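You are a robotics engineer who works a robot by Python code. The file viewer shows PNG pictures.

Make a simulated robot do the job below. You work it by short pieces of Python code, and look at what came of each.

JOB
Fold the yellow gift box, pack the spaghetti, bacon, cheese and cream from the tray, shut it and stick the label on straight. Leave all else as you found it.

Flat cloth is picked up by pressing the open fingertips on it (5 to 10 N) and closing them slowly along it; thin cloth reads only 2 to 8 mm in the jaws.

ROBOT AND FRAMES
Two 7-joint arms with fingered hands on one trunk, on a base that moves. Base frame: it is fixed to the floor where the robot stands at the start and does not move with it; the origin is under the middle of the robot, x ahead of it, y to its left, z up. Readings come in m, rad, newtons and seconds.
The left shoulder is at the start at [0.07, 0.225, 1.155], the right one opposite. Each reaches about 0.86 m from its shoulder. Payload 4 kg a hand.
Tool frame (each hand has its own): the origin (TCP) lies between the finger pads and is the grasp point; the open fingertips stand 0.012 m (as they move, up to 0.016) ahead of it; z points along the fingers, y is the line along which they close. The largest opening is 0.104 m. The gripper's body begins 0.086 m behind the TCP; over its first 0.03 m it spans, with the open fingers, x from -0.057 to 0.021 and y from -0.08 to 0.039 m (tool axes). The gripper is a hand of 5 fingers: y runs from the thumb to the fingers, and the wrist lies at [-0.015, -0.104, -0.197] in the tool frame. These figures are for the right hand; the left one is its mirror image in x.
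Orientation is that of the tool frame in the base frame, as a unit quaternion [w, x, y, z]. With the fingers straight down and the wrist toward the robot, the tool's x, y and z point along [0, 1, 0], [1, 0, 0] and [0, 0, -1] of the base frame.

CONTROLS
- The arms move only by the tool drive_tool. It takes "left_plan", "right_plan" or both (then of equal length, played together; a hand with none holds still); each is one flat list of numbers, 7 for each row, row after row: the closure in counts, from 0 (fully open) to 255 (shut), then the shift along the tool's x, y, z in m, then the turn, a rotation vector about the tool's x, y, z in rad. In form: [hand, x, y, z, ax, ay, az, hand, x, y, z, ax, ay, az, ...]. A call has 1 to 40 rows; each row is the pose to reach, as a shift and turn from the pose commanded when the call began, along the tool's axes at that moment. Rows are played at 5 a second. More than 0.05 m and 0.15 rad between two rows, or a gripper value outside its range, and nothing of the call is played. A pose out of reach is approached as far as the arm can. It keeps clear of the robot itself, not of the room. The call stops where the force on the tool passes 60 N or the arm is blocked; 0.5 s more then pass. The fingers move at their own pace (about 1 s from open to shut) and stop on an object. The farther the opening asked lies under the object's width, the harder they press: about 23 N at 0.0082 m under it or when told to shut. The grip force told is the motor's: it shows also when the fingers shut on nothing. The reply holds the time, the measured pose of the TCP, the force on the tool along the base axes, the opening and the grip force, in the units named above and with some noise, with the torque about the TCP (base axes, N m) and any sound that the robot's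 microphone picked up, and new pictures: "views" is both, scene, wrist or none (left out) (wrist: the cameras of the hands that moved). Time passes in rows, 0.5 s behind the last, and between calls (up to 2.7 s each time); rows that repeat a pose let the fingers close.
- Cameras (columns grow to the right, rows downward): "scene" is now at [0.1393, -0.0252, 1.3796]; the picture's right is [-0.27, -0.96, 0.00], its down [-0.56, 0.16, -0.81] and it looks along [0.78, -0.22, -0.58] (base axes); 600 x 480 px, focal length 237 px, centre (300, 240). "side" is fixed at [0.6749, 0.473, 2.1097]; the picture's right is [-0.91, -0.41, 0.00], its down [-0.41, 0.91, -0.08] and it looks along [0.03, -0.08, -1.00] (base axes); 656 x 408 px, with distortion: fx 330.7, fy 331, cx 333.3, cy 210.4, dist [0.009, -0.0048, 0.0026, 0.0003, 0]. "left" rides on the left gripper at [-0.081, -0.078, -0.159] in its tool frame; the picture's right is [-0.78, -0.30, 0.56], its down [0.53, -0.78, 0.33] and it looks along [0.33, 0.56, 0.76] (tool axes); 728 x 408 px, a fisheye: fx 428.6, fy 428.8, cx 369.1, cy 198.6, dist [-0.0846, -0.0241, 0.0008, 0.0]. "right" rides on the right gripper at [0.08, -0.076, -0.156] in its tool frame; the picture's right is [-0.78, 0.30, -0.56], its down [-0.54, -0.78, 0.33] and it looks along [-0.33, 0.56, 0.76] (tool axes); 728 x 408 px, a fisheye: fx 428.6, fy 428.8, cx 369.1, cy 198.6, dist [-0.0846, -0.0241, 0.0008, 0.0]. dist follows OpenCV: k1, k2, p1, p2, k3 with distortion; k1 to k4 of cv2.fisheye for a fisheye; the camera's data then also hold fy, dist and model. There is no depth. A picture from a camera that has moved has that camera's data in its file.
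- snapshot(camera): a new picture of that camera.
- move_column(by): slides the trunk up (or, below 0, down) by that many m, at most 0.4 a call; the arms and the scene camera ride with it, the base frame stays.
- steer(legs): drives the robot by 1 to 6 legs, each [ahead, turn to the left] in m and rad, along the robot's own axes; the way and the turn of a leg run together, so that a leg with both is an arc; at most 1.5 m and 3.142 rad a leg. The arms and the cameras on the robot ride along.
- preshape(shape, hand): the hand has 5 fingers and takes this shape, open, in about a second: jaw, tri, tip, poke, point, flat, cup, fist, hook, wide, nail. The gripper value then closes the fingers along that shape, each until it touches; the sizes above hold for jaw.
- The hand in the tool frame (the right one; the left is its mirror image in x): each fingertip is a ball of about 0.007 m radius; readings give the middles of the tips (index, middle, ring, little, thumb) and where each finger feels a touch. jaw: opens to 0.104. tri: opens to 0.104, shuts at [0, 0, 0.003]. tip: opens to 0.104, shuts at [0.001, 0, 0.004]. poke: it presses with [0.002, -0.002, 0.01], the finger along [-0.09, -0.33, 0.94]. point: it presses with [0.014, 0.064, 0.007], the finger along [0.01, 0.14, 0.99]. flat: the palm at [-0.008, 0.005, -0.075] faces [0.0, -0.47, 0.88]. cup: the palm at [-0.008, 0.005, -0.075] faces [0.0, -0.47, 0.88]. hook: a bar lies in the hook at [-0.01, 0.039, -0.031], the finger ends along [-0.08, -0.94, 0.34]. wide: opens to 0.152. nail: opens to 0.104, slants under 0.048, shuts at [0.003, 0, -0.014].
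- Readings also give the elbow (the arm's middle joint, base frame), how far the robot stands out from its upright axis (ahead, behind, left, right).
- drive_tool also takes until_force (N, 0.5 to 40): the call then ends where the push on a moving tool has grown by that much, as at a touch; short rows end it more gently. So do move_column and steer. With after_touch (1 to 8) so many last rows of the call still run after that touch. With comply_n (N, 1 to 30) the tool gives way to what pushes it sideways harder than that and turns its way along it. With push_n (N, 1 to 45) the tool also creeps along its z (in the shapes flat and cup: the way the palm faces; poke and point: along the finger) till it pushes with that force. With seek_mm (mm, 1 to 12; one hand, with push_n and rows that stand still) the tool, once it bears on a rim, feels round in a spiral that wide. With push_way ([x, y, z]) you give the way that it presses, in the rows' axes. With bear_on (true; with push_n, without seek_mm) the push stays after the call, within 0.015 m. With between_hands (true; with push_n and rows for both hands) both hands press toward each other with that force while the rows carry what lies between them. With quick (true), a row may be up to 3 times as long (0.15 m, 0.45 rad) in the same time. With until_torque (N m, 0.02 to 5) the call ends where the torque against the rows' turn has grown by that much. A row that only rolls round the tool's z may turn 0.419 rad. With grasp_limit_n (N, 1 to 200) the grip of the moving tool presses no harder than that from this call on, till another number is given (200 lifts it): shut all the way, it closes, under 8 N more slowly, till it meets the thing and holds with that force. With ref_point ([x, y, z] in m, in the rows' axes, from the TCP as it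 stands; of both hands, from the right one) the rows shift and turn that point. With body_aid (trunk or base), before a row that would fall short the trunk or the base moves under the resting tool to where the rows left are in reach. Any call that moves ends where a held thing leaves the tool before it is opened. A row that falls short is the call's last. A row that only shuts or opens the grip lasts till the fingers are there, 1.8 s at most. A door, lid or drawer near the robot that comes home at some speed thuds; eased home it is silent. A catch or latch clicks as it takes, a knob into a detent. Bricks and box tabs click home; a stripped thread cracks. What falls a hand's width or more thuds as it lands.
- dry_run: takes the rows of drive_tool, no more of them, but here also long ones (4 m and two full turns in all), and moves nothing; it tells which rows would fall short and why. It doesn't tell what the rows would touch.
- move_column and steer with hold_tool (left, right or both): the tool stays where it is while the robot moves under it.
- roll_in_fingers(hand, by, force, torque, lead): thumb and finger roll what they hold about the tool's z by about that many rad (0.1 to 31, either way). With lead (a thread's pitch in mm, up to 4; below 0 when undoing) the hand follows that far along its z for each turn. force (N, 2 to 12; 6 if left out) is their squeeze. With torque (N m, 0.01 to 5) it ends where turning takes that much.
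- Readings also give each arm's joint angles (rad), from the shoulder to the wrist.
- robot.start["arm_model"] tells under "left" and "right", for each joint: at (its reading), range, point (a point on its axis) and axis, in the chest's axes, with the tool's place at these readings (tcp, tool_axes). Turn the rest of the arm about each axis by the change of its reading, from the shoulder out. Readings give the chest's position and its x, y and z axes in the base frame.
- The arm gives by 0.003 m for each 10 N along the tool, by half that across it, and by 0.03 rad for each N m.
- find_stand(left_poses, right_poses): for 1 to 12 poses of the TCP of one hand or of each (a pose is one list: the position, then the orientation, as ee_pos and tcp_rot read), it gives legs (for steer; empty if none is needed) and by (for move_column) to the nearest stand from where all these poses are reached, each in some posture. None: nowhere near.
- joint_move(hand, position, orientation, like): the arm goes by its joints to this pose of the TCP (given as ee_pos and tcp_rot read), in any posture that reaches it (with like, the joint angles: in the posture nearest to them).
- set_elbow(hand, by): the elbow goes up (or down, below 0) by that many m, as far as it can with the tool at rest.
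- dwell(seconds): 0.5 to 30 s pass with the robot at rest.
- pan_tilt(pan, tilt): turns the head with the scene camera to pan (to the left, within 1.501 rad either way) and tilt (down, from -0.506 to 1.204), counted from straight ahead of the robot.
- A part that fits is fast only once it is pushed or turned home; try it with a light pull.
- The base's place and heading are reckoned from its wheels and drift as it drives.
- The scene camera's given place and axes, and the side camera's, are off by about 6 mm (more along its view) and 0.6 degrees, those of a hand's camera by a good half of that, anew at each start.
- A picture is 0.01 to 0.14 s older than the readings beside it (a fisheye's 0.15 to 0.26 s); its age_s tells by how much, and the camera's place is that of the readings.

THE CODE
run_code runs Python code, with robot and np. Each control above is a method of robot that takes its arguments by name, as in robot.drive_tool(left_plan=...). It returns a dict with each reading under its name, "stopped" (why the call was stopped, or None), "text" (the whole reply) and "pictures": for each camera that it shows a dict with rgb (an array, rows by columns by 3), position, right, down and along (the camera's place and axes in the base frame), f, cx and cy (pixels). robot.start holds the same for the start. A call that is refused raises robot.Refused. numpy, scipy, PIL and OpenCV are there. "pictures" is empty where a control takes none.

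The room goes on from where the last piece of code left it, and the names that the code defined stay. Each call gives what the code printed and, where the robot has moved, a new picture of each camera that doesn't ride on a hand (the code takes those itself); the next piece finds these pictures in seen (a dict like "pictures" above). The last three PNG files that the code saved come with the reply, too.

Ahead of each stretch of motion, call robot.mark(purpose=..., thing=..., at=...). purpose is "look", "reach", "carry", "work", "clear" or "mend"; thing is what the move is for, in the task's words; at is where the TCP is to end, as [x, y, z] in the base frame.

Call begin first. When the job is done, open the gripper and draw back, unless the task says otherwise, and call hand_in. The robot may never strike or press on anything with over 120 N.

Request:
begin()

```text
The code runs in /workdir/runs/start0.
time: 0.0
left_ee_pos: [0.544, 0.277, 1.0737]
left_tcp_rot: [0.0, 0.707, 0.707, 0.0]
left_ft_force: [1.0, -0.4, -0.1]
left_torque: [0.0, -0.02, 0.0]
left_finger_gap: 0.1035
left_grasp_force: 0.0
left_shape: jaw
left_fingertips: [[-0.0063, 0.0577, 0.0035], [0.0109, 0.0595, 0.0042], [0.0279, 0.0606, 0.0001], [0.0429, 0.0574, -0.0195], [0.0001, -0.0592, 0.0024]]
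left_joint angles: [0.984, 0.653, -0.3, 1.948, 0.787, -1.997, 0.508]
left_elbow: [0.3012, 0.4227, 1.0256]
right_ee_pos: [0.5511, -0.2622, 1.0698]
right_tcp_rot: [0.0, 0.707, 0.707, 0.0]
right_ft_force: [-0.3, 0.3, 0.6]
right_torque: [0.02, 0.03, 0.02]
right_finger_gap: 0.1034
right_grasp_force: 0.0
right_shape: jaw
right_fingertips: [[0.0056, 0.0578, 0.0025], [-0.0114, 0.0579, 0.0041], [-0.0285, 0.0589, -0.0001], [-0.0431, 0.0569, -0.019], [0.0, -0.0593, 0.0018]]
right_joint angles: [1.309, 0.942, -0.864, 1.934, -2.054, 1.656, -2.356]
right_elbow: [0.2751, -0.482, 1.1162]
trunk travel left (down, up): [-0.65, 0.29]
robot x, y, heading: [-0.0028, -0.0017, 0.003]
stands out: [0.628, 0.27, 0.499, 0.563]
chest position: [0.0008, 0.0008, 1.1555]
chest axes: [[1.0, 0.0, -0.0002], [0.0, 1.0, 0.0], [0.0002, 0.0, 1.0]]
head pan, tilt: [-0.276, 0.62]
at 0 s; pictures: scene, side
```

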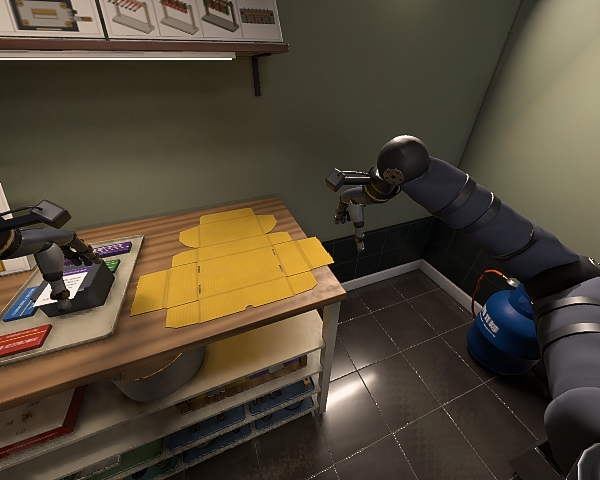

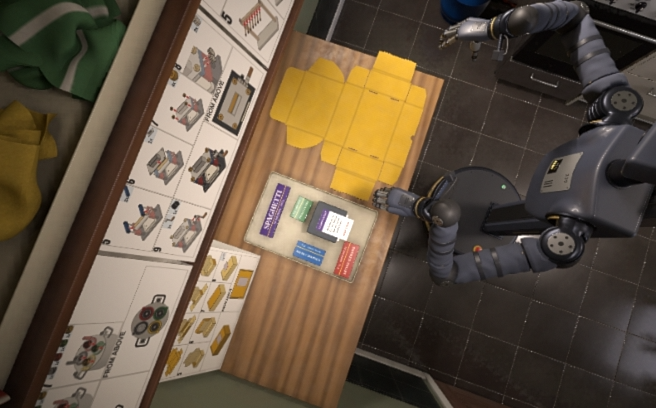

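```python
import numpy as np, cv2, os
from PIL import Image
print(os.getcwd())
print(robot.start.keys())
P=robot.start['pictures']
for k,v in P.items():
    print(k,{a:b for a,b in v.items() if a!='rgb'})
def save(img,name,box=None,s=1):
    if box: img=img[box[1]:box[3],box[0]:box[2]]
    img=cv2.resize(img,None,fx=s,fy=s,interpolation=cv2.INTER_CUBIC)
    Image.fromarray(img).save(name)
save(P['side']['rgb'],'a.png',(230,20,460,300),4)
save(P['side']['rgb'],'b.png',(150,230,280,390),7)
save(P['scene']['rgb'],'c.png',(0,170,360,380),4)
print(robot.start['arm_model'])
```

```text
/workdir/runs/start0
dict_keys(['stopped', 'text', 'time', 'left_ee_pos', 'left_tcp_rot', 'left_ft_force', 'left_torque', 'left_finger_gap', 'left_grasp_force', 'left_shape', 'left_fingertips', 'left_joint angles', 'left_elbow', 'right_ee_pos', 'right_tcp_rot', 'right_ft_force', 'right_torque', 'right_finger_gap', 'right_grasp_force', 'right_shape', 'right_fingertips', 'right_joint angles', 'right_elbow', 'trunk travel left (down, up)', 'robot x, y, heading', 'stands out', 'chest position', 'chest axes', 'head pan, tilt', 'pictures', 'arm_model'])
scene {'position': array([ 0.1393, -0.0252,  1.3796]), 'right': array([-0.2729, -0.9621,  0.    ]), 'down': array([-0.5588,  0.1585, -0.814 ]), 'along': array([ 0.7831, -0.2221, -0.5809]), 'f': 237.0, 'cx': 300.0, 'cy': 240.0, 'age_s': 0.026}
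right {'position': array([ 0.4753, -0.1803,  1.2258]), 'right': array([ 0.2966, -0.776 ,  0.5566]), 'down': array([-0.7759, -0.5356, -0.3333]), 'along': array([ 0.5567, -0.333 , -0.761 ]), 'f': 428.6, 'cx': 369.1, 'cy': 198.6, 'fy': 428.8, 'dist': array([-0.0846, -0.0241,  0.0008,  0.    ]), 'model': 'fisheye', 'age_s': 0.158}
left {'position': array([0.4661, 0.1966, 1.2328]), 'right': array([-0.2976, -0.7766, -0.5552]), 'down': array([-0.7776,  0.5346, -0.3309]), 'along': array([ 0.5538,  0.3333, -0.763 ]), 'f': 428.6, 'cx': 369.1, 'cy': 198.6, 'fy': 428.8, 'dist': array([-0.0846, -0.0241,  0.0008,  0.    ]), 'model': 'fisheye', 'age_s': 0.247}
side {'position': array([0.6749, 0.473 , 2.1097]), 'right': array([-0.9099, -0.4147,  0.    ]), 'down': array([-0.4133,  0.9067, -0.0838]), 'along': array([ 0.0348, -0.0763, -0.9965]), 'f': 330.7, 'cx': 333.3, 'cy': 210.4, 'fy': 331.0, 'dist': array([ 0.009 , -0.0048,  0.0026,  0.0003,  0.    ]), 'model': 'radial', 'age_s': 0.033}
{'left': {'at': [0.98384, 0.65206, -0.30089, 1.94814, 0.78732, -1.99718, 0.50824], 'range': [[-1.15192, 2.96706], [-0.40143, 2.56563], [-2.56563, 2.56563], [0.03491, 2.51327], [-2.86234, 2.86234], [-2.00713, 2.00713], [-3.00197, 3.00197]], 'point': [[0.0698, 0.155, 0.0001], [0.0698, 0.225, 0.0001], [0.1353, 0.2851, -0.0435], [0.3018, 0.4205, -0.1312], [0.3575, 0.3862, -0.054], [0.439, 0.2929, 0.1165], [0.4721, 0.2929, 0.0726]], 'axis': [[0.0, -1.0, 0.0], [0.5537, 0.0, 0.8327], [-0.6619, -0.6068, 0.4401], [0.3185, -0.7592, -0.5676], [-0.3868, 0.4426, -0.809], [-0.3882, -0.8739, -0.2924], [-0.6015, -0.0001, 0.7989]], 'slides': [False, False, False, False, False, False, False], 'tcp': [0.5434, 0.2779, -0.0808], 'tool_axes': [[-0.0006, 1.0, -0.0003], [1.0, 0.0006, -0.0004], [-0.0004, -0.0003, -1.0]]}, 'right':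 {'at': [1.30935, 0.94161, -0.86429, 1.93313, -2.05443, 1.65579, -2.35567], 'range': [[-1.15192, 2.96706], [-0.40143, 2.56563], [-2.56563, 2.56563], [0.03491, 2.51327], [-2.86234, 2.86234], [-2.00713, 2.00713], [-3.00197, 3.00197]], 'point': [[0.0698, -0.155, 0.0001], [0.0698, -0.225, 0.0001], [0.1261, -0.305, -0.015], [0.2726, -0.4829, -0.0407], [0.3393, -0.4249, 0.0085], [0.447, -0.2762, 0.1122], [0.4801, -0.2762, 0.0683]], 'axis': [[0.0, -1.0, 0.0], [-0.2583, 0.0, -0.9661], [0.5685, -0.8085, -0.152], [-0.3105, -0.382, 0.8704], [0.5109, 0.7051, 0.4917], [-0.5653, 0.7065, -0.4257], [0.6019, 0.0004, -0.7986]], 'slides': [False, False, False, False, False, False, False], 'tcp': [0.5515, -0.2611, -0.085], 'tool_axes': [[-0.0005, 1.0, 0.0001], [1.0, 0.0005, 0.0001], [0.0001, 0.0001, -1.0]]}}
at 0 s; pictures: a.png, b.png, c.png
```

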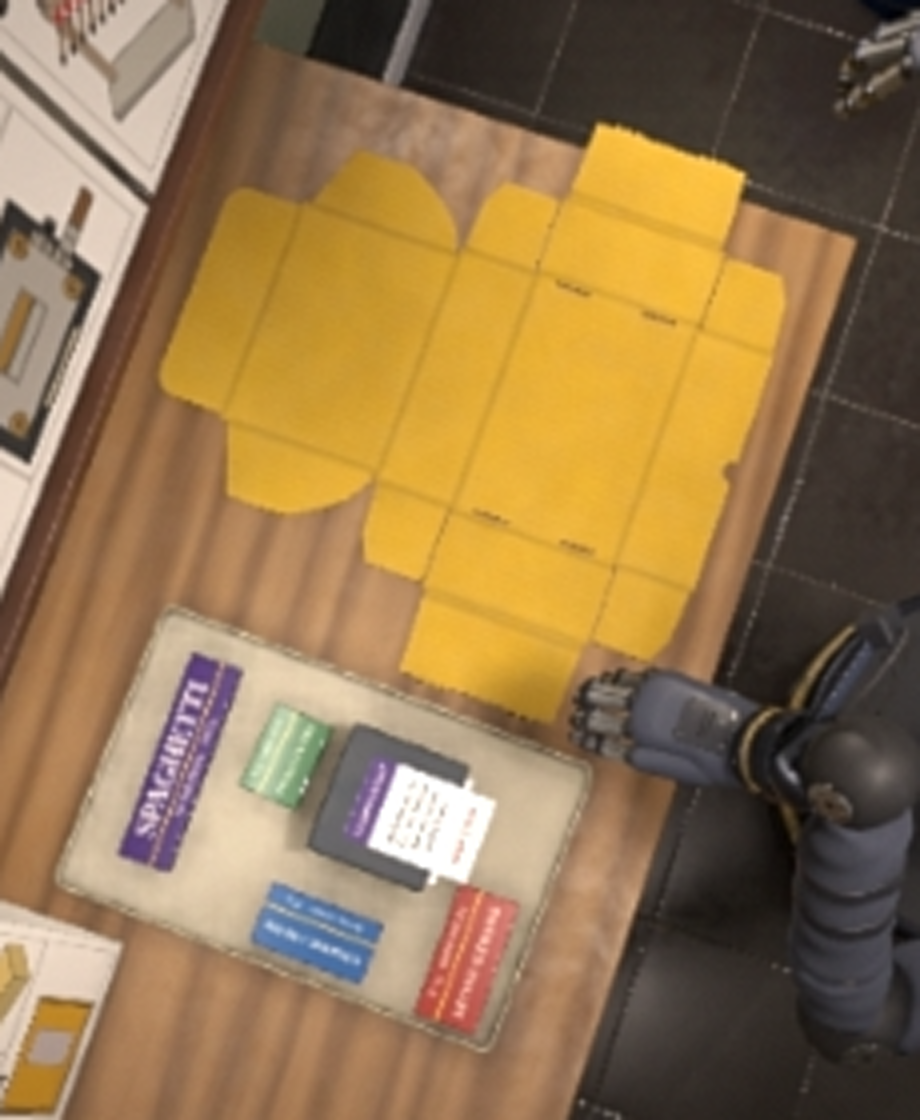

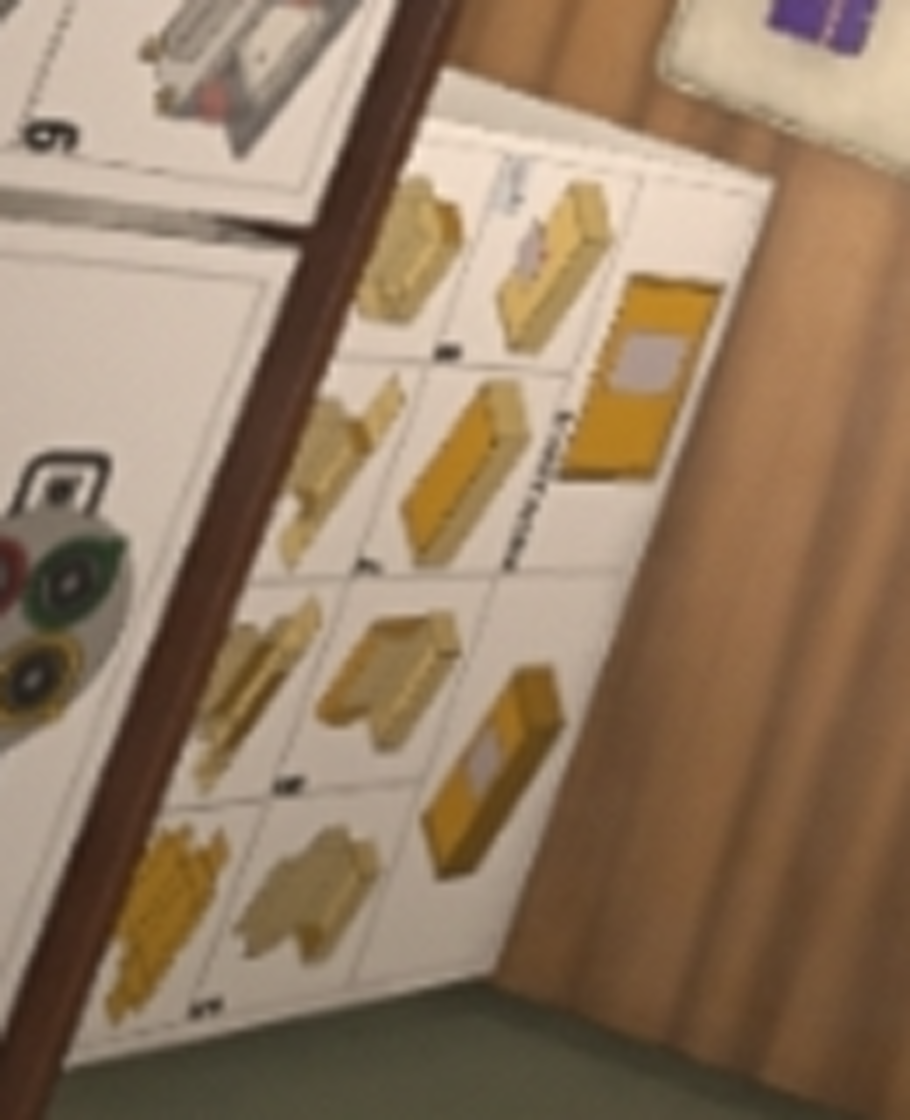

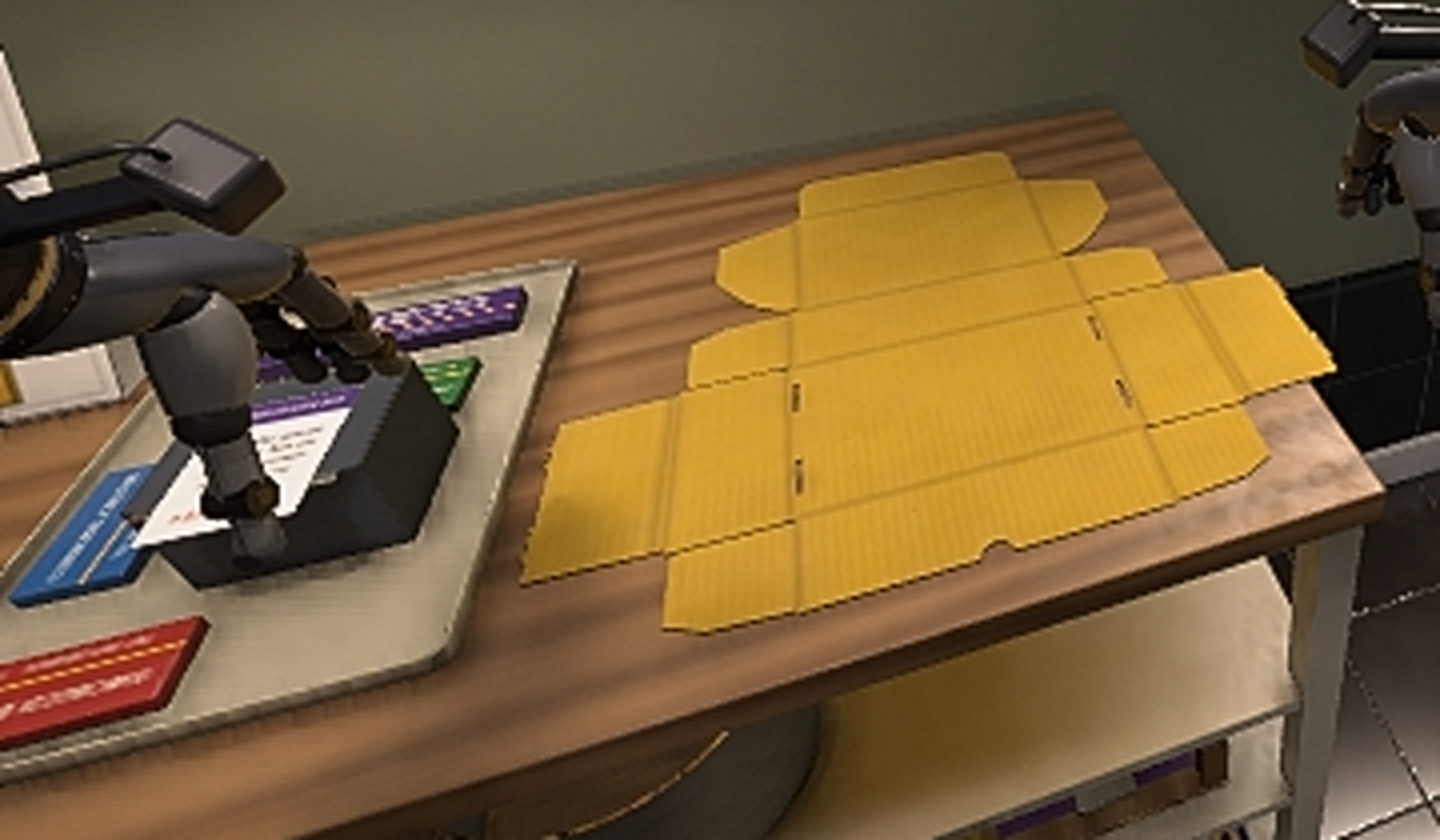

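```python
save(P['left']['rgb'],'a.png',None,2)
save(P['right']['rgb'],'b.png',None,2)
print(robot.start['text'])
print([m for m in dir(robot) if not m.startswith('_')])
```

```text
time: 0.0
left_ee_pos: [0.544, 0.277, 1.0737]
left_tcp_rot: [0.0, 0.707, 0.707, 0.0]
left_ft_force: [1.0, -0.4, -0.1]
left_torque: [0.0, -0.02, 0.0]
left_finger_gap: 0.1035
left_grasp_force: 0.0
left_shape: jaw
left_fingertips: [[-0.0063, 0.0577, 0.0035], [0.0109, 0.0595, 0.0042], [0.0279, 0.0606, 0.0001], [0.0429, 0.0574, -0.0195], [0.0001, -0.0592, 0.0024]]
left_joint angles: [0.984, 0.653, -0.3, 1.948, 0.787, -1.997, 0.508]
left_elbow: [0.3012, 0.4227, 1.0256]
right_ee_pos: [0.5511, -0.2622, 1.0698]
right_tcp_rot: [0.0, 0.707, 0.707, 0.0]
right_ft_force: [-0.3, 0.3, 0.6]
right_torque: [0.02, 0.03, 0.02]
right_finger_gap: 0.1034
right_grasp_force: 0.0
right_shape: jaw
right_fingertips: [[0.0056, 0.0578, 0.0025], [-0.0114, 0.0579, 0.0041], [-0.0285, 0.0589, -0.0001], [-0.0431, 0.0569, -0.019], [0.0, -0.0593, 0.0018]]
right_joint angles: [1.309, 0.942, -0.864, 1.934, -2.054, 1.656, -2.356]
right_elbow: [0.2751, -0.482, 1.1162]
trunk travel left (down, up): [-0.65, 0.29]
robot x, y, heading: [-0.0028, -0.0017, 0.003]
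stands out: [0.628, 0.27, 0.499, 0.563]
chest position: [0.0008, 0.0008, 1.1555]
chest axes: [[1.0, 0.0, -0.0002], [0.0, 1.0, 0.0], [0.0002, 0.0, 1.0]]
head pan, tilt: [-0.276, 0.62]
['Refused', 'start']
at 0 s; pictures: a.png, b.png
```

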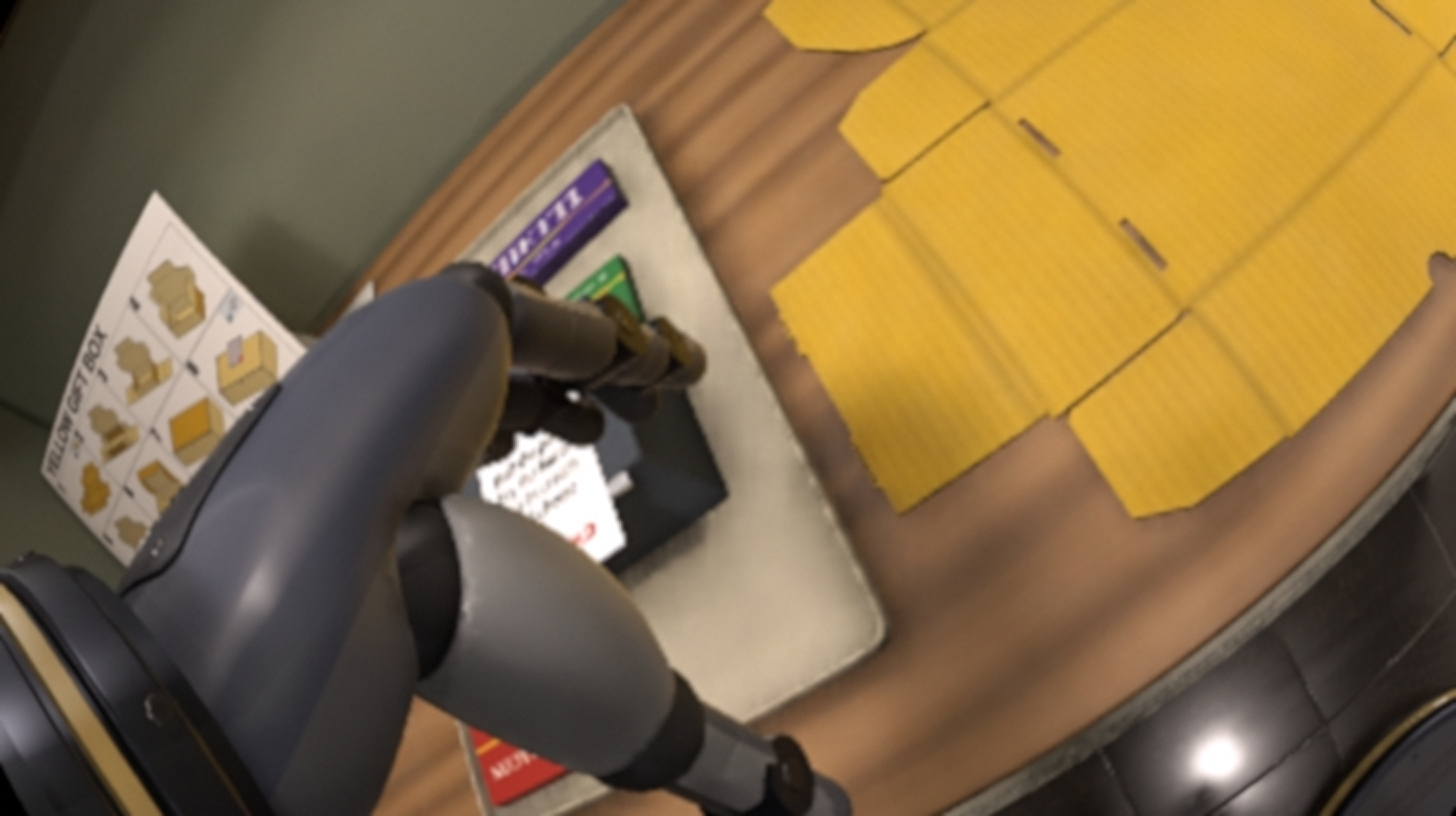

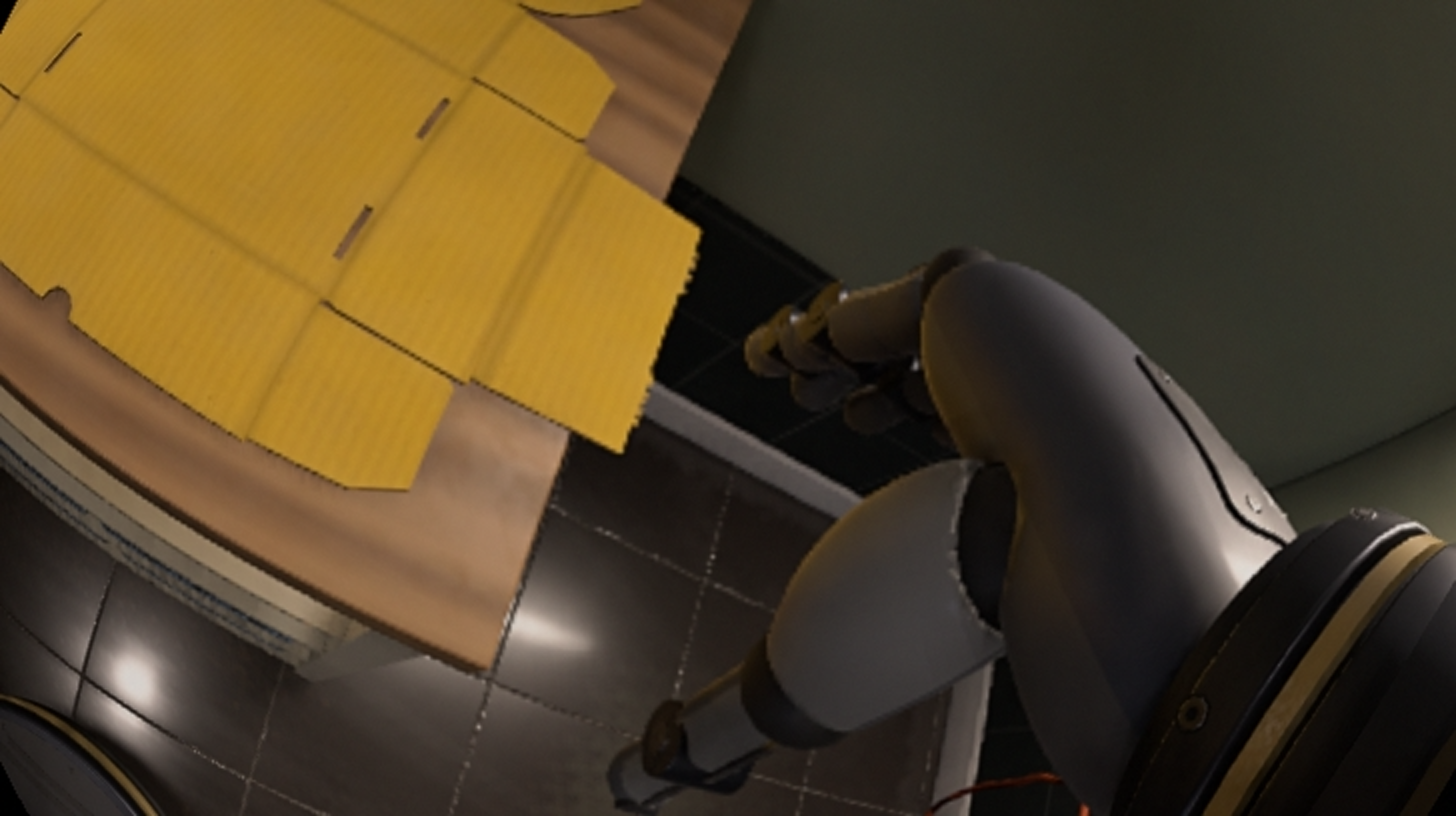

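```python
lib = r'''
import numpy as np, cv2
from PIL import Image, ImageDraw
from scipy.spatial.transform import Rotation as Rot
def Kof(c): return np.array([[c['f'],0,c['cx']],[0,c.get('fy',c['f']),c['cy']],[0,0,1.]])
def Rof(c):
    R=np.array([c['right'],c['down'],c['along']],float).T
    u,s,vt=np.linalg.svd(R); return u@vt
def ray(c,uv):
    uv=np.array(uv,float).reshape(-1,1,2); K=Kof(c); m=c.get('model')
    if m=='fisheye': n=cv2.fisheye.undistortPoints(uv,K,np.array(c['dist'],float))
    elif m=='radial': n=cv2.undistortPoints(uv,K,np.array(c['dist'],float))
    else: n=cv2.undistortPoints(uv,K,None)
    n=n.reshape(-1,2); d=np.c_[n,np.ones(len(n))]@Rof(c).T
    d/=np.linalg.norm(d,axis=1)[:,None]
    return d[0] if len(d)==1 else d
def proj(c,X):
    X=np.array(X,float).reshape(-1,3); p=(X-np.array(c['position']))@Rof(c); m=c.get('model')
    if m=='fisheye':
        r=np.hypot(p[:,0],p[:,1])+1e-12; th=np.arctan2(r,p[:,2]); k=c['dist']
        td=th*(1+k[0]*th**2+k[1]*th**4+k[2]*th**6+k[3]*th**8)
        n=p[:,:2]*(td/r)[:,None]
    else:
        n=p[:,:2]/p[:,2:3]
        if m=='radial':
            k1,k2,p1,p2,k3=c['dist']; x,y=n.T; r2=x*x+y*y; g=1+k1*r2+k2*r2**2+k3*r2**3
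            n=np.c_[x*g+2*p1*x*y+p2*(r2+2*x*x), y*g+p1*(r2+2*y*y)+2*p2*x*y]
    uv=n*[c['f'],c.get('fy',c['f'])]+[c['cx'],c['cy']]
    return uv[0] if len(uv)==1 else uv
def onz(c,uv,z):
    d=np.atleast_2d(ray(c,uv)); o=np.array(c['position']); X=o+d*((z-o[2])/d[:,2])[:,None]
    return X[0] if len(X)==1 else X
def tri(obs):
    A=np.zeros((3,3)); b=np.zeros(3)
    for c,uv in obs:
        d=ray(c,uv); M=np.eye(3)-np.outer(d,d); A+=M; b+=M@np.array(c['position'])
    X=np.linalg.solve(A,b)
    return X,[np.round(proj(c,X)-np.array(uv),1) for c,uv in obs]
def save(img,name,box=None,s=1):
    if box: img=img[box[1]:box[3],box[0]:box[2]]
    img=cv2.resize(np.ascontiguousarray(img),None,fx=s,fy=s,interpolation=cv2.INTER_CUBIC)
    Image.fromarray(img).save(name)
def up(uv,box,s): # pixel in enlarged crop -> original pixel
    return (np.array(uv,float)+0.5)/s-0.5+np.array(box[:2])
def planeview(c,o,ex,ey,ur,vr,res):
    us=np.arange(ur[0],ur[1],res); vs=np.arange(vr[0],vr[1],res)
    U,V=np.meshgrid(us,vs); X=np.array(o)+U[...,None]*np.array(ex)+V[...,None]*np.array(ey)
    uv=proj(c,X.reshape(-1,3)).reshape(U.shape+(2,)).astype(np.float32)
    return cv2.remap(np.ascontiguousarray(c['rgb']),uv[...,0],uv[...,1],cv2.INTER_CUBIC)
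'''
open('lib.py','w').write(lib); exec(lib)
np.set_printoptions(precision=4,suppress=True,linewidth=160)
S,D,L,R=P['scene'],P['side'],P['left'],P['right']
sb=(0,170); db=(230,20); z0=(0,0)
pts={
'floorNL':[(S,up((796,520),sb,4)),(D,up((613,568),db,4)),(L,up((1186,311),z0,2))],
'floorFL':[(S,up((791,368),sb,4)),(D,up((451,511),db,4)),(L,up((989,103),z0,2))],
'floorNR':[(S,up((1146,428),sb,4)),(D,up((700,327),db,4)),(R,up((324,302),z0,2))],
'floorFR':[(S,up((1086,303),sb,4)),(D,up((536,270),db,4)),(R,up((472,78),z0,2))],
'innerL_N':[(S,up((521,583),sb,4)),(D,up((555,722),db,4)),(L,up((899,514),z0,2))],
'innerL_F':[(S,up((560,424),sb,4)),(D,up((402,668),db,4)),(L,up((771,290),z0,2))],
'innerR_N':[(S,up((1336,370),sb,4)),(D,up((746,175),db,4)),(R,up((622,453),z0,2))],
'innerR_F':[(S,up((1265,267),sb,4)),(D,up((598,124),db,4)),(R,up((701,231),z0,2))],
'tableNR':[(S,up((1384,490),sb,4)),(D,up((856,238),db,4)),(R,up((488,668),z0,2))],
}
for k,o in pts.items():
    print(k,*tri(o))
```

```text
floorNL [0.6262 0.1279 0.8716] [array([-2. ,  1.5]), array([-0.3, -0.9]), array([ 1.9, -2.2])]
floorFL [0.79   0.142  0.8773] [array([-2.3,  0.6]), array([-0.5, -1.2]), array([3.9, 0.1])]
floorNR [ 0.6447 -0.1243  0.8746] [array([-0.3,  1. ]), array([ 0. , -1.3]), array([-2.1, -1.4])]
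floorFR [ 0.8111 -0.1094  0.8748] [array([-0. ,  0.9]), array([ 0.1, -0.9]), array([-0.8, -1.8])]
innerL_N [0.6158 0.2899 0.8801] [array([-2.9,  0.6]), array([-0.4, -0. ]), array([ 5.9, -3.3])]
innerL_F [0.7674 0.3025 0.881 ] [array([-2.4,  0.1]), array([-0.4, -0.2]), array([ 5. , -1.5])]
innerR_N [ 0.6638 -0.2834  0.8782] [array([-0.8,  1. ]), array([ 0.6, -1.7]), array([-2.1, -1.5])]
innerR_F [ 0.8155 -0.2731  0.8768] [array([-1.3,  1.5]), array([ 0.7, -1.9]), array([ 0.4, -1.6])]
tableNR [ 0.5412 -0.2693  0.8741] [array([-0.8,  0.9]), array([ 0.4, -1.2]), array([-1. , -0.8])]
at 0 s; pictures: none, as the robot has not moved
```

```python
def top(c,z,xr,yr,res=0.0006,grid=0.05):
    im=planeview(c,[xr[1],yr[1],z],[0,-1,0],[-1,0,0],(0,yr[1]-yr[0]),(0,xr[1]-xr[0]),res)
    im=Image.fromarray(im); d=ImageDraw.Draw(im)
    if grid:
        for x in np.arange(np.ceil(xr[0]/grid)*grid,xr[1],grid):
            v=(xr[1]-x)/res; d.line([(0,v),(12,v)],fill=(0,255,255)); d.text((14,v-5),'%.3f'%x,fill=(0,255,255))
            for y in np.arange(np.ceil(yr[0]/grid)*grid,yr[1],grid):
                u=(yr[1]-y)/res; d.line([(u-2,v),(u+2,v)],fill=(0,255,255)); d.line([(u,v-2),(u,v+2)],fill=(0,255,255))
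        for y in np.arange(np.ceil(yr[0]/grid)*grid,yr[1],grid):
            u=(yr[1]-y)/res; d.line([(u,0),(u,12)],fill=(0,255,255)); d.text((u-12,14),'%.3f'%y,fill=(0,255,255))
    return im
top(D,0.877,(0.48,1.15),(-0.35,0.68),0.0007).save('a.png')
top(S,0.877,(0.48,1.15),(-0.35,0.68),0.0007).save('b.png')
```

```text
at 0 s; pictures: a.png, b.png
```

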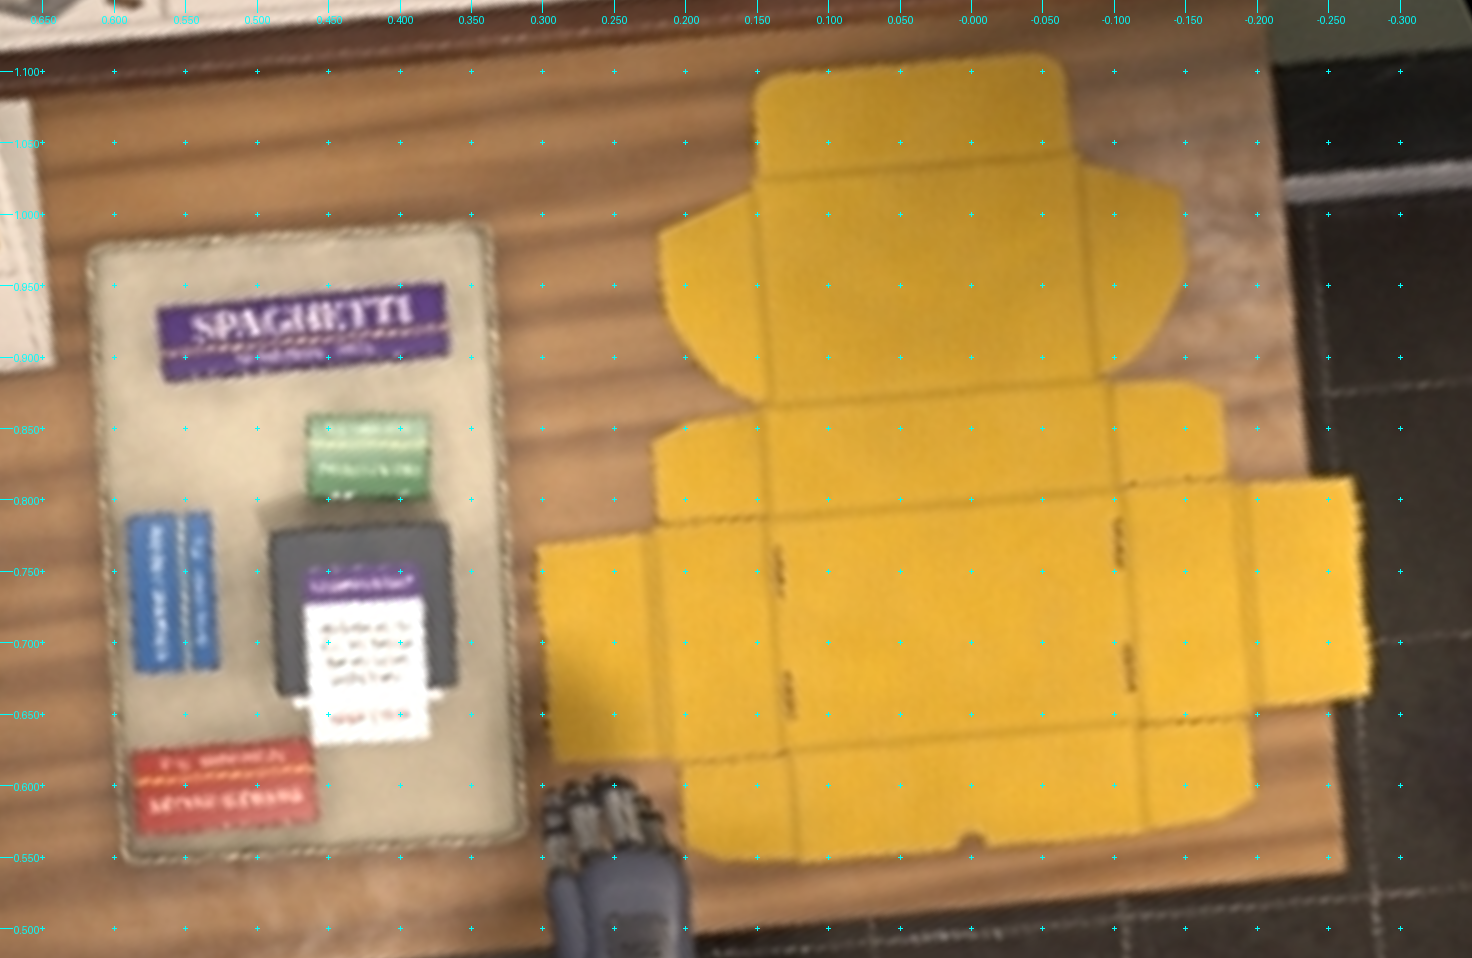

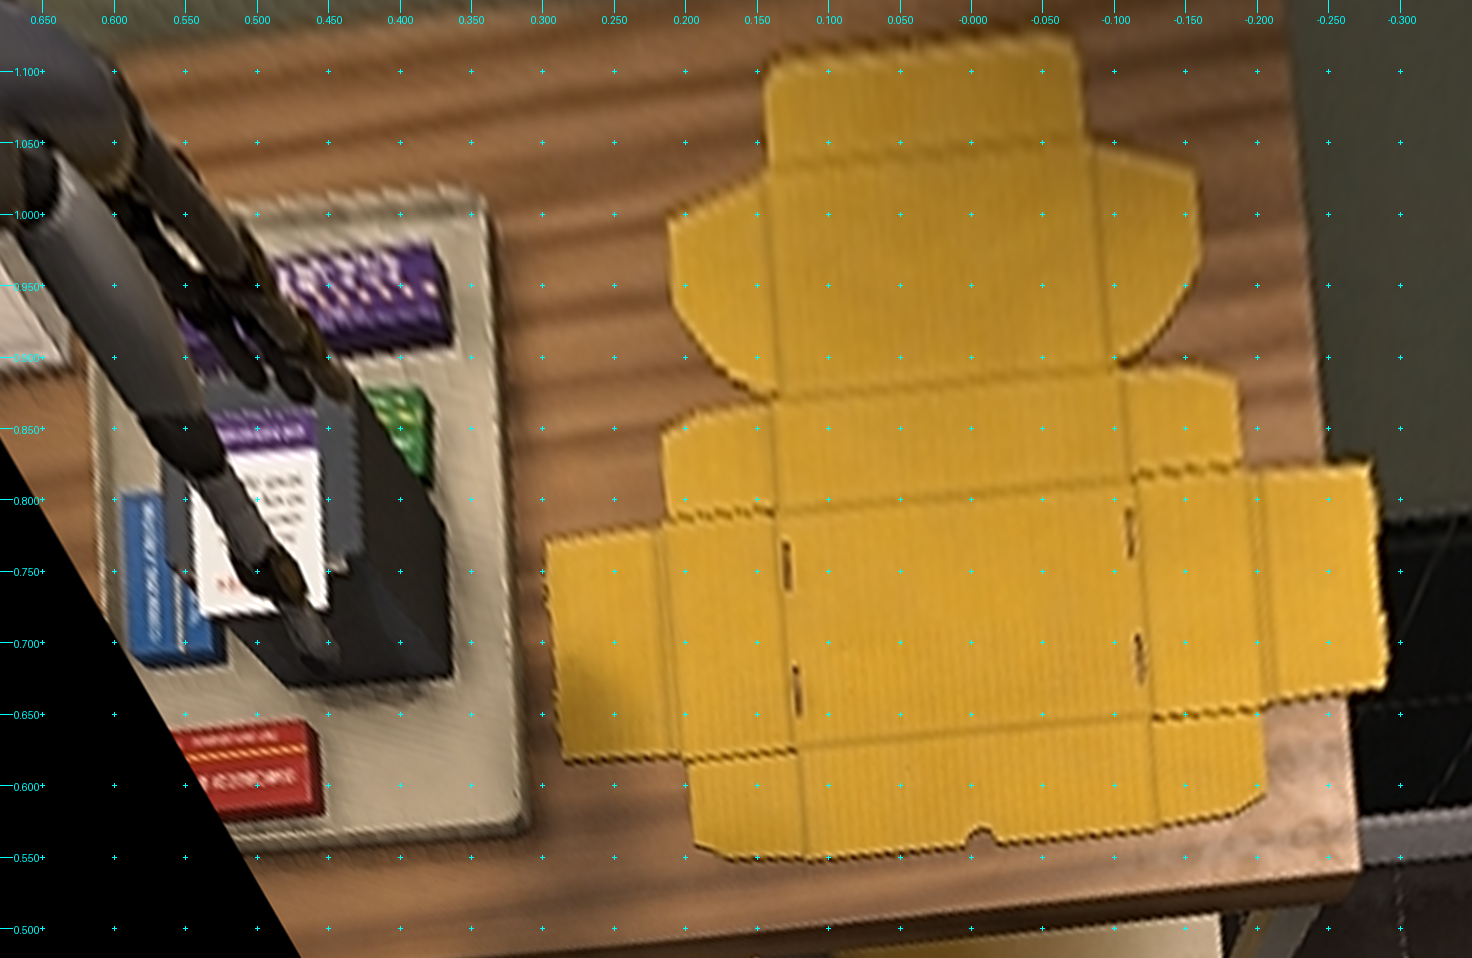

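```python
imgs=[robot.snapshot(camera='left')['pictures']['left']['rgb'].astype(float) for i in range(4)]
r=robot.snapshot(camera='left'); print(r['text'])
im=np.mean(imgs,0).astype(np.uint8)
crop=im[85:295,10:165]
crop=cv2.resize(crop,None,fx=6,fy=6,interpolation=cv2.INTER_CUBIC)
Image.fromarray(crop).rotate(-62,expand=True,resample=Image.BICUBIC).save('a.png')
imgs=[robot.snapshot(camera='side')['pictures']['side']['rgb'].astype(float) for i in range(4)]
im=np.mean(imgs,0).astype(np.uint8)
src=np.float32([[208,247],[260,256],[220,369],[150,385]])
src=np.float32([[150,385],[204,246],[260.5,256],[220.5,369]])
Hm=cv2.getPerspectiveTransform(src,np.float32([[0,100],[1400,100],[1400,1000],[0,1000]]))
Image.fromarray(cv2.warpPerspective(im,Hm,(1450,1050),flags=cv2.INTER_CUBIC)).save('b.png')
```

```text
taken
at 0 s; pictures: a.png, b.png
```

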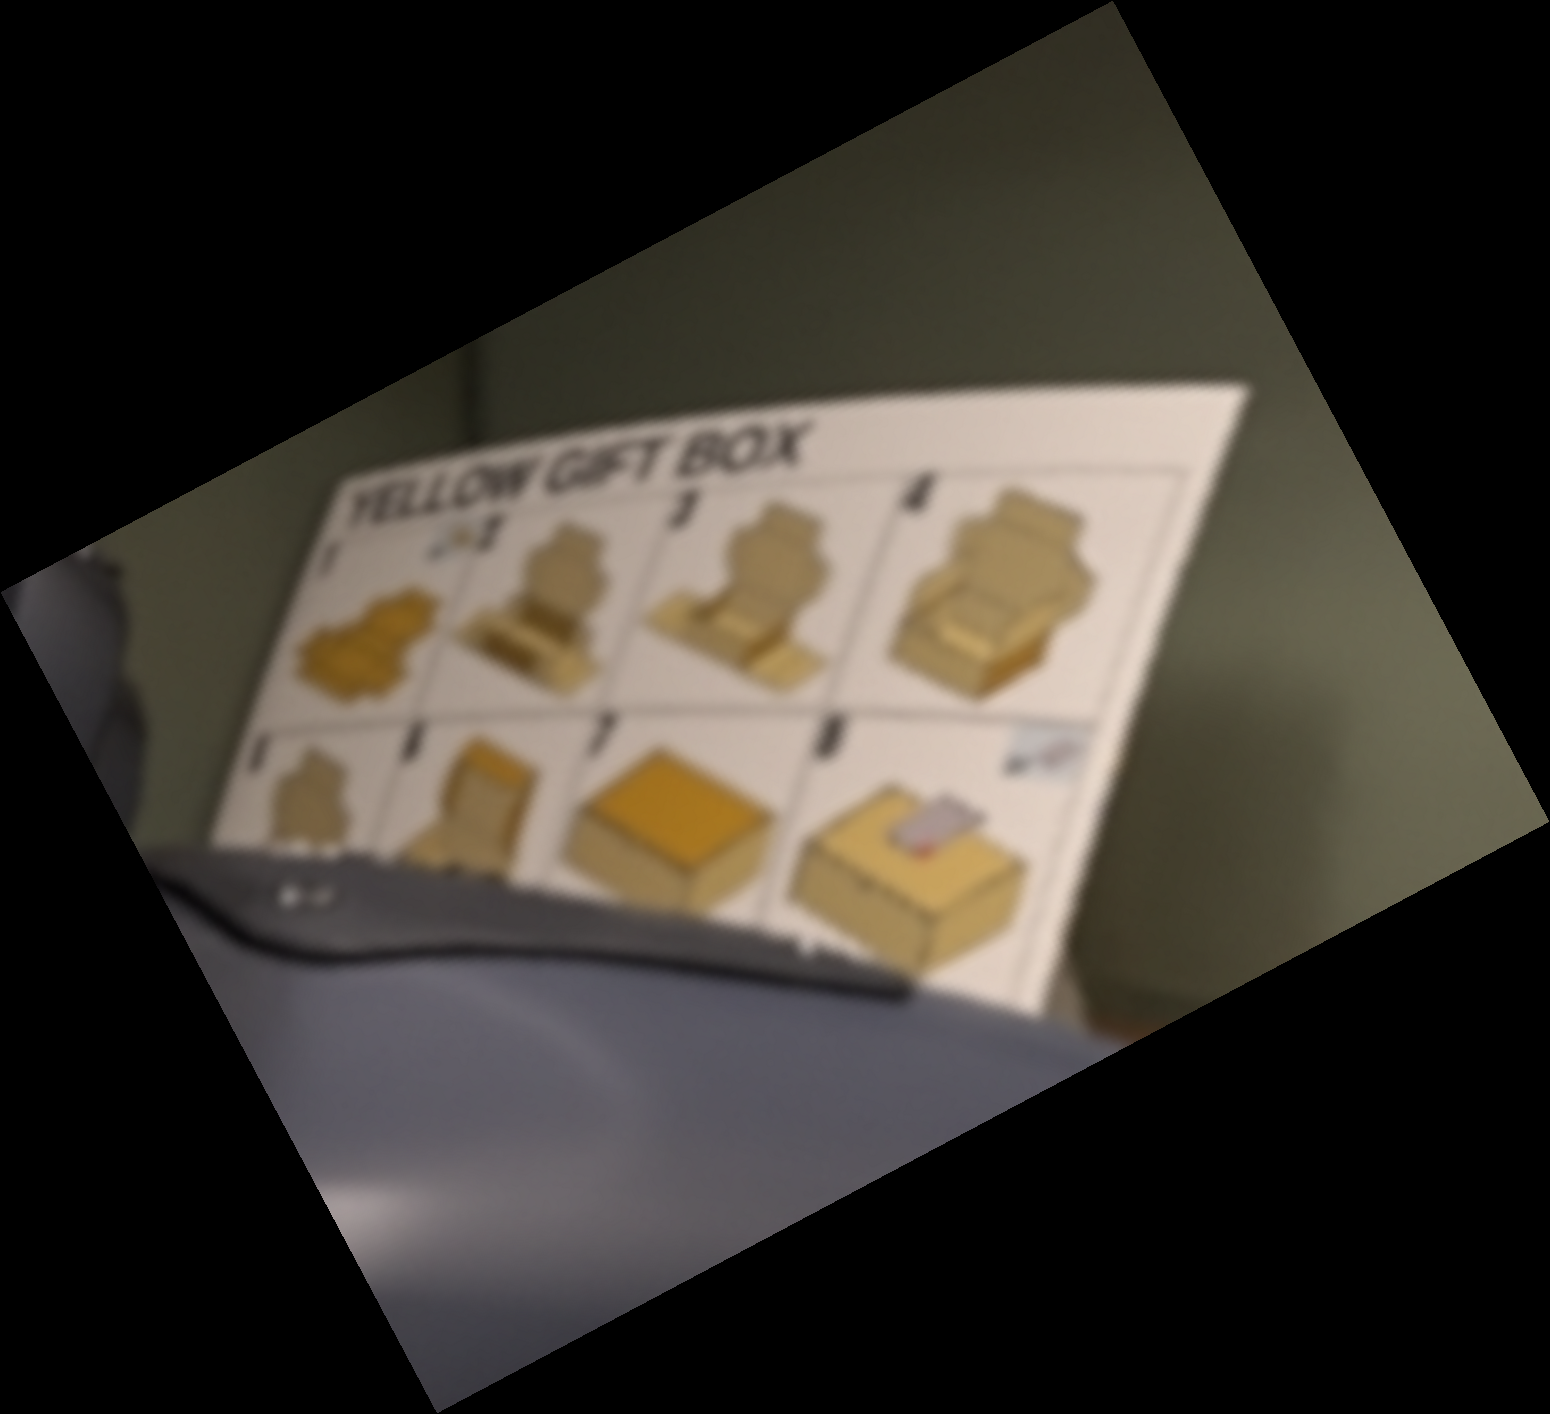

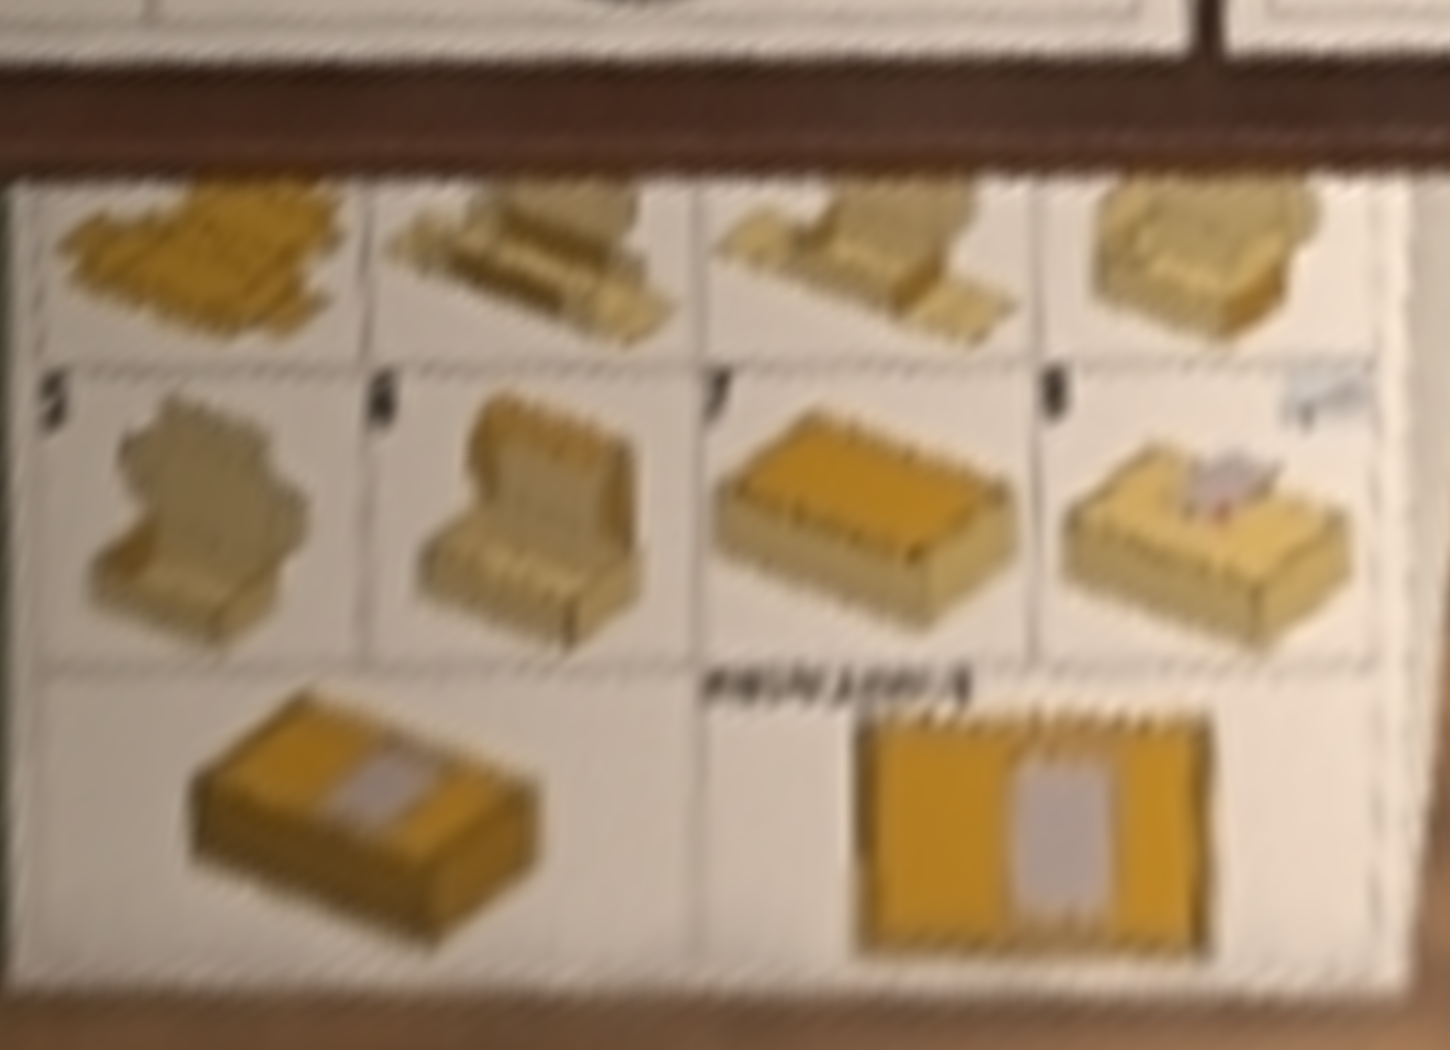

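```python
lib2 = r'''
from scipy.optimize import least_squares
AM=robot.start['arm_model']
def T_(R,p):
    T=np.eye(4); T[:3,:3]=R; T[:3,3]=p; return T
def q2R(q): return Rot.from_quat([q[1],q[2],q[3],q[0]]).as_matrix()
def R2q(R):
    q=Rot.from_matrix(R).as_quat(); return [float(q[3]),float(q[0]),float(q[1]),float(q[2])]
def rv(ax,a):
    ax=np.array(ax,float); return Rot.from_rotvec(ax/np.linalg.norm(ax)*a).as_matrix()
def Rz(d): return rv([0,0,1],np.radians(d))
def Ry(d): return rv([0,1,0],np.radians(d))
def Rx(d): return rv([1,0,0],np.radians(d))
def unit(a):
    a=np.array(a,float); return a/np.linalg.norm(a)
DOWN=np.array([[0,1,0],[1,0,0],[0,0,-1.]]).T
def fk(h,q,full=False):
    m=AM[h]; T=np.eye(4); pts=[]; axs=[]
    for i in range(7):
        p=np.array(m['point'][i]); a=unit(m['axis'][i])
        pts.append(T[:3,:3]@p+T[:3,3]); axs.append(T[:3,:3]@a)
        R=cv2.Rodrigues(a*(q[i]-m['at'][i]))[0]; T=T@T_(R,p-R@p)
    R0=np.array(m['tool_axes']).T; u,s,vt=np.linalg.svd(R0)
    T=T@T_(u@vt,m['tcp'])
    return (T,np.array(pts),np.array(axs)) if full else T
def ik(h,Tc,q0,it=80,pull=0.15):
    rg=np.array(AM[h]['range']); q=np.array(q0,float); mid=rg.mean(1); hw=(rg[:,1]-rg[:,0])/2
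    for k in range(it):
        T,pts,axs=fk(h,q,True)
        e=np.r_[Tc[:3,3]-T[:3,3],0.3*cv2.Rodrigues(Tc[:3,:3]@T[:3,:3].T)[0].ravel()]
        J=np.vstack([np.cross(axs,T[:3,3]-pts).T,0.3*axs.T])
        Jp=J.T@np.linalg.inv(J@J.T+1e-4*np.eye(6))
        g=-((q-mid)/hw)**5
        dq=Jp@e+(np.eye(7)-Jp@J)@g*(pull if k<it-10 else 0)
        n=np.abs(dq).max()
        if n>0.3: dq*=0.3/n
        q=np.clip(q+dq,rg[:,0],rg[:,1])
    return q,np.linalg.norm(e),np.min(np.minimum(q-rg[:,0],rg[:,1]-q))
def chestT(x,y,hd,z=1.1555): return T_(Rz(hd),[x,y,z])
'''
open('lib2.py','w').write(lib2); exec(lib2)
# bundle adjust
lb=(0,0)
obs=dict(pts)
obs.update({
'earNL_tip':[(S,up((665,627),sb,4)),(D,up((655,662),db,4)),(L,up((1136,517),z0,2))],
'earFL_tip':[(S,up((692,345),sb,4)),(D,up((364,540),db,4)),(L,up((838,126),z0,2))],
'earNR_tip':[(S,up((1270,456),sb,4)),(D,up((783,275),db,4)),(R,up((409,490),z0,2))],
'earFR_tip':[(S,up((1151,249),sb,4)),(D,up((499,184),db,4)),(R,up((616,87),z0,2))],
'slotLN':[(S,up((800,476),sb,4)),(D,up((577,548),db,4)),(L,up((1143,243),z0,2))],
'slotLF':[(S,up((796,397),sb,4)),(D,up((491,518),db,4)),(L,up((1039,138),z0,2)),(R,up((63,52),z0,2))],
'slotRN':[(S,up((1124,393),sb,4)),(D,up((659,318),db,4)),(R,up((353,232),z0,2)),(L,up((1392,16),z0,2))],
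'slotRF':[(S,up((1095,327),sb,4)),(D,up((573,289),db,4)),(R,up((433,118),z0,2))],
'notch':[(S,up((999,541),sb,4)),(D,up((723,469),db,4)),(R,up((63,287),z0,2)),(L,up((1429,256),z0,2))],
})
obs['slotLF']=obs['slotLF'][:3]; obs['slotLN']=obs['slotLN']+[(R,up((63,52),z0,2))]
obs.pop('notch')
cams=[S,D,L,R]; sig=[(0.006,0.0105),(0.006,0.0105),(0.0035,0.006),(0.0035,0.006)]
def adj(c,d):
    c2=dict(c); Rr=Rot.from_rotvec(d[3:]).as_matrix()@Rof(c)
    c2['position']=np.array(c['position'])+Rof(c)@d[:3] if False else np.array(c['position'])+d[:3]
    c2['right'],c2['down'],c2['along']=Rr.T; return c2
names=list(obs); X0=np.array([tri(obs[n])[0] for n in names])
def res(p):
    cs=[adj(c,p[6*i:6*i+6]) for i,c in enumerate(cams)]; X=p[24:].reshape(-1,3); r=[]
    for j,n in enumerate(names):
        for c,uv in obs[n]:
            i=[id(x) for x in cams].index(id(c)); r+=list((proj(cs[i],X[j])-uv)/0.5)
    for i in range(4): r+=list(p[6*i:6*i+3]/sig[i][0])+list(p[6*i+3:6*i+6]/sig[i][1])
    return np.array(r)
o=least_squares(res,np.r_[np.zeros(24),X0.ravel()],loss='soft_l1')
print(o.x[:24].reshape(4,6)); print(np.sqrt(np.mean(o.fun**2)))
for n,x in zip(names,o.x[24:].reshape(-1,3)): print(n,x)
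ba0=o.x[:24].reshape(4,6)
```

```text
[[ 0.0006 -0.0013  0.001   0.0105  0.0062  0.0018]
 [-0.0005  0.0021  0.0021 -0.0021 -0.002  -0.0019]
 [ 0.0026 -0.0036 -0.0081 -0.0017  0.0005 -0.0002]
 [-0.0026  0.0029  0.0029  0.0044 -0.0011  0.0014]]
1.0373780598687725
floorNL [0.6245 0.1281 0.8716]
floorFL [0.7895 0.1422 0.8759]
floorNR [ 0.6443 -0.1215  0.874 ]
floorFR [ 0.8104 -0.1061  0.8749]
innerL_N [0.6153 0.29   0.8792]
innerL_F [0.7669 0.3024 0.8788]
innerR_N [ 0.6649 -0.283   0.8744]
innerR_F [ 0.8159 -0.2701  0.8746]
tableNR [ 0.5398 -0.2671  0.8719]
earNL_tip [0.5561 0.1971 0.879 ]
earFL_tip [0.8438 0.2216 0.8763]
earNR_tip [ 0.5915 -0.2012  0.8746]
earFR_tip [ 0.8809 -0.1785  0.8691]
slotLN [0.664 0.126 0.875]
slotLF [0.7498 0.1338 0.8758]
slotRN [ 0.6818 -0.1126  0.8775]
slotRF [ 0.7697 -0.1054  0.8751]
at 0 s; pictures: none, as the robot has not moved
```

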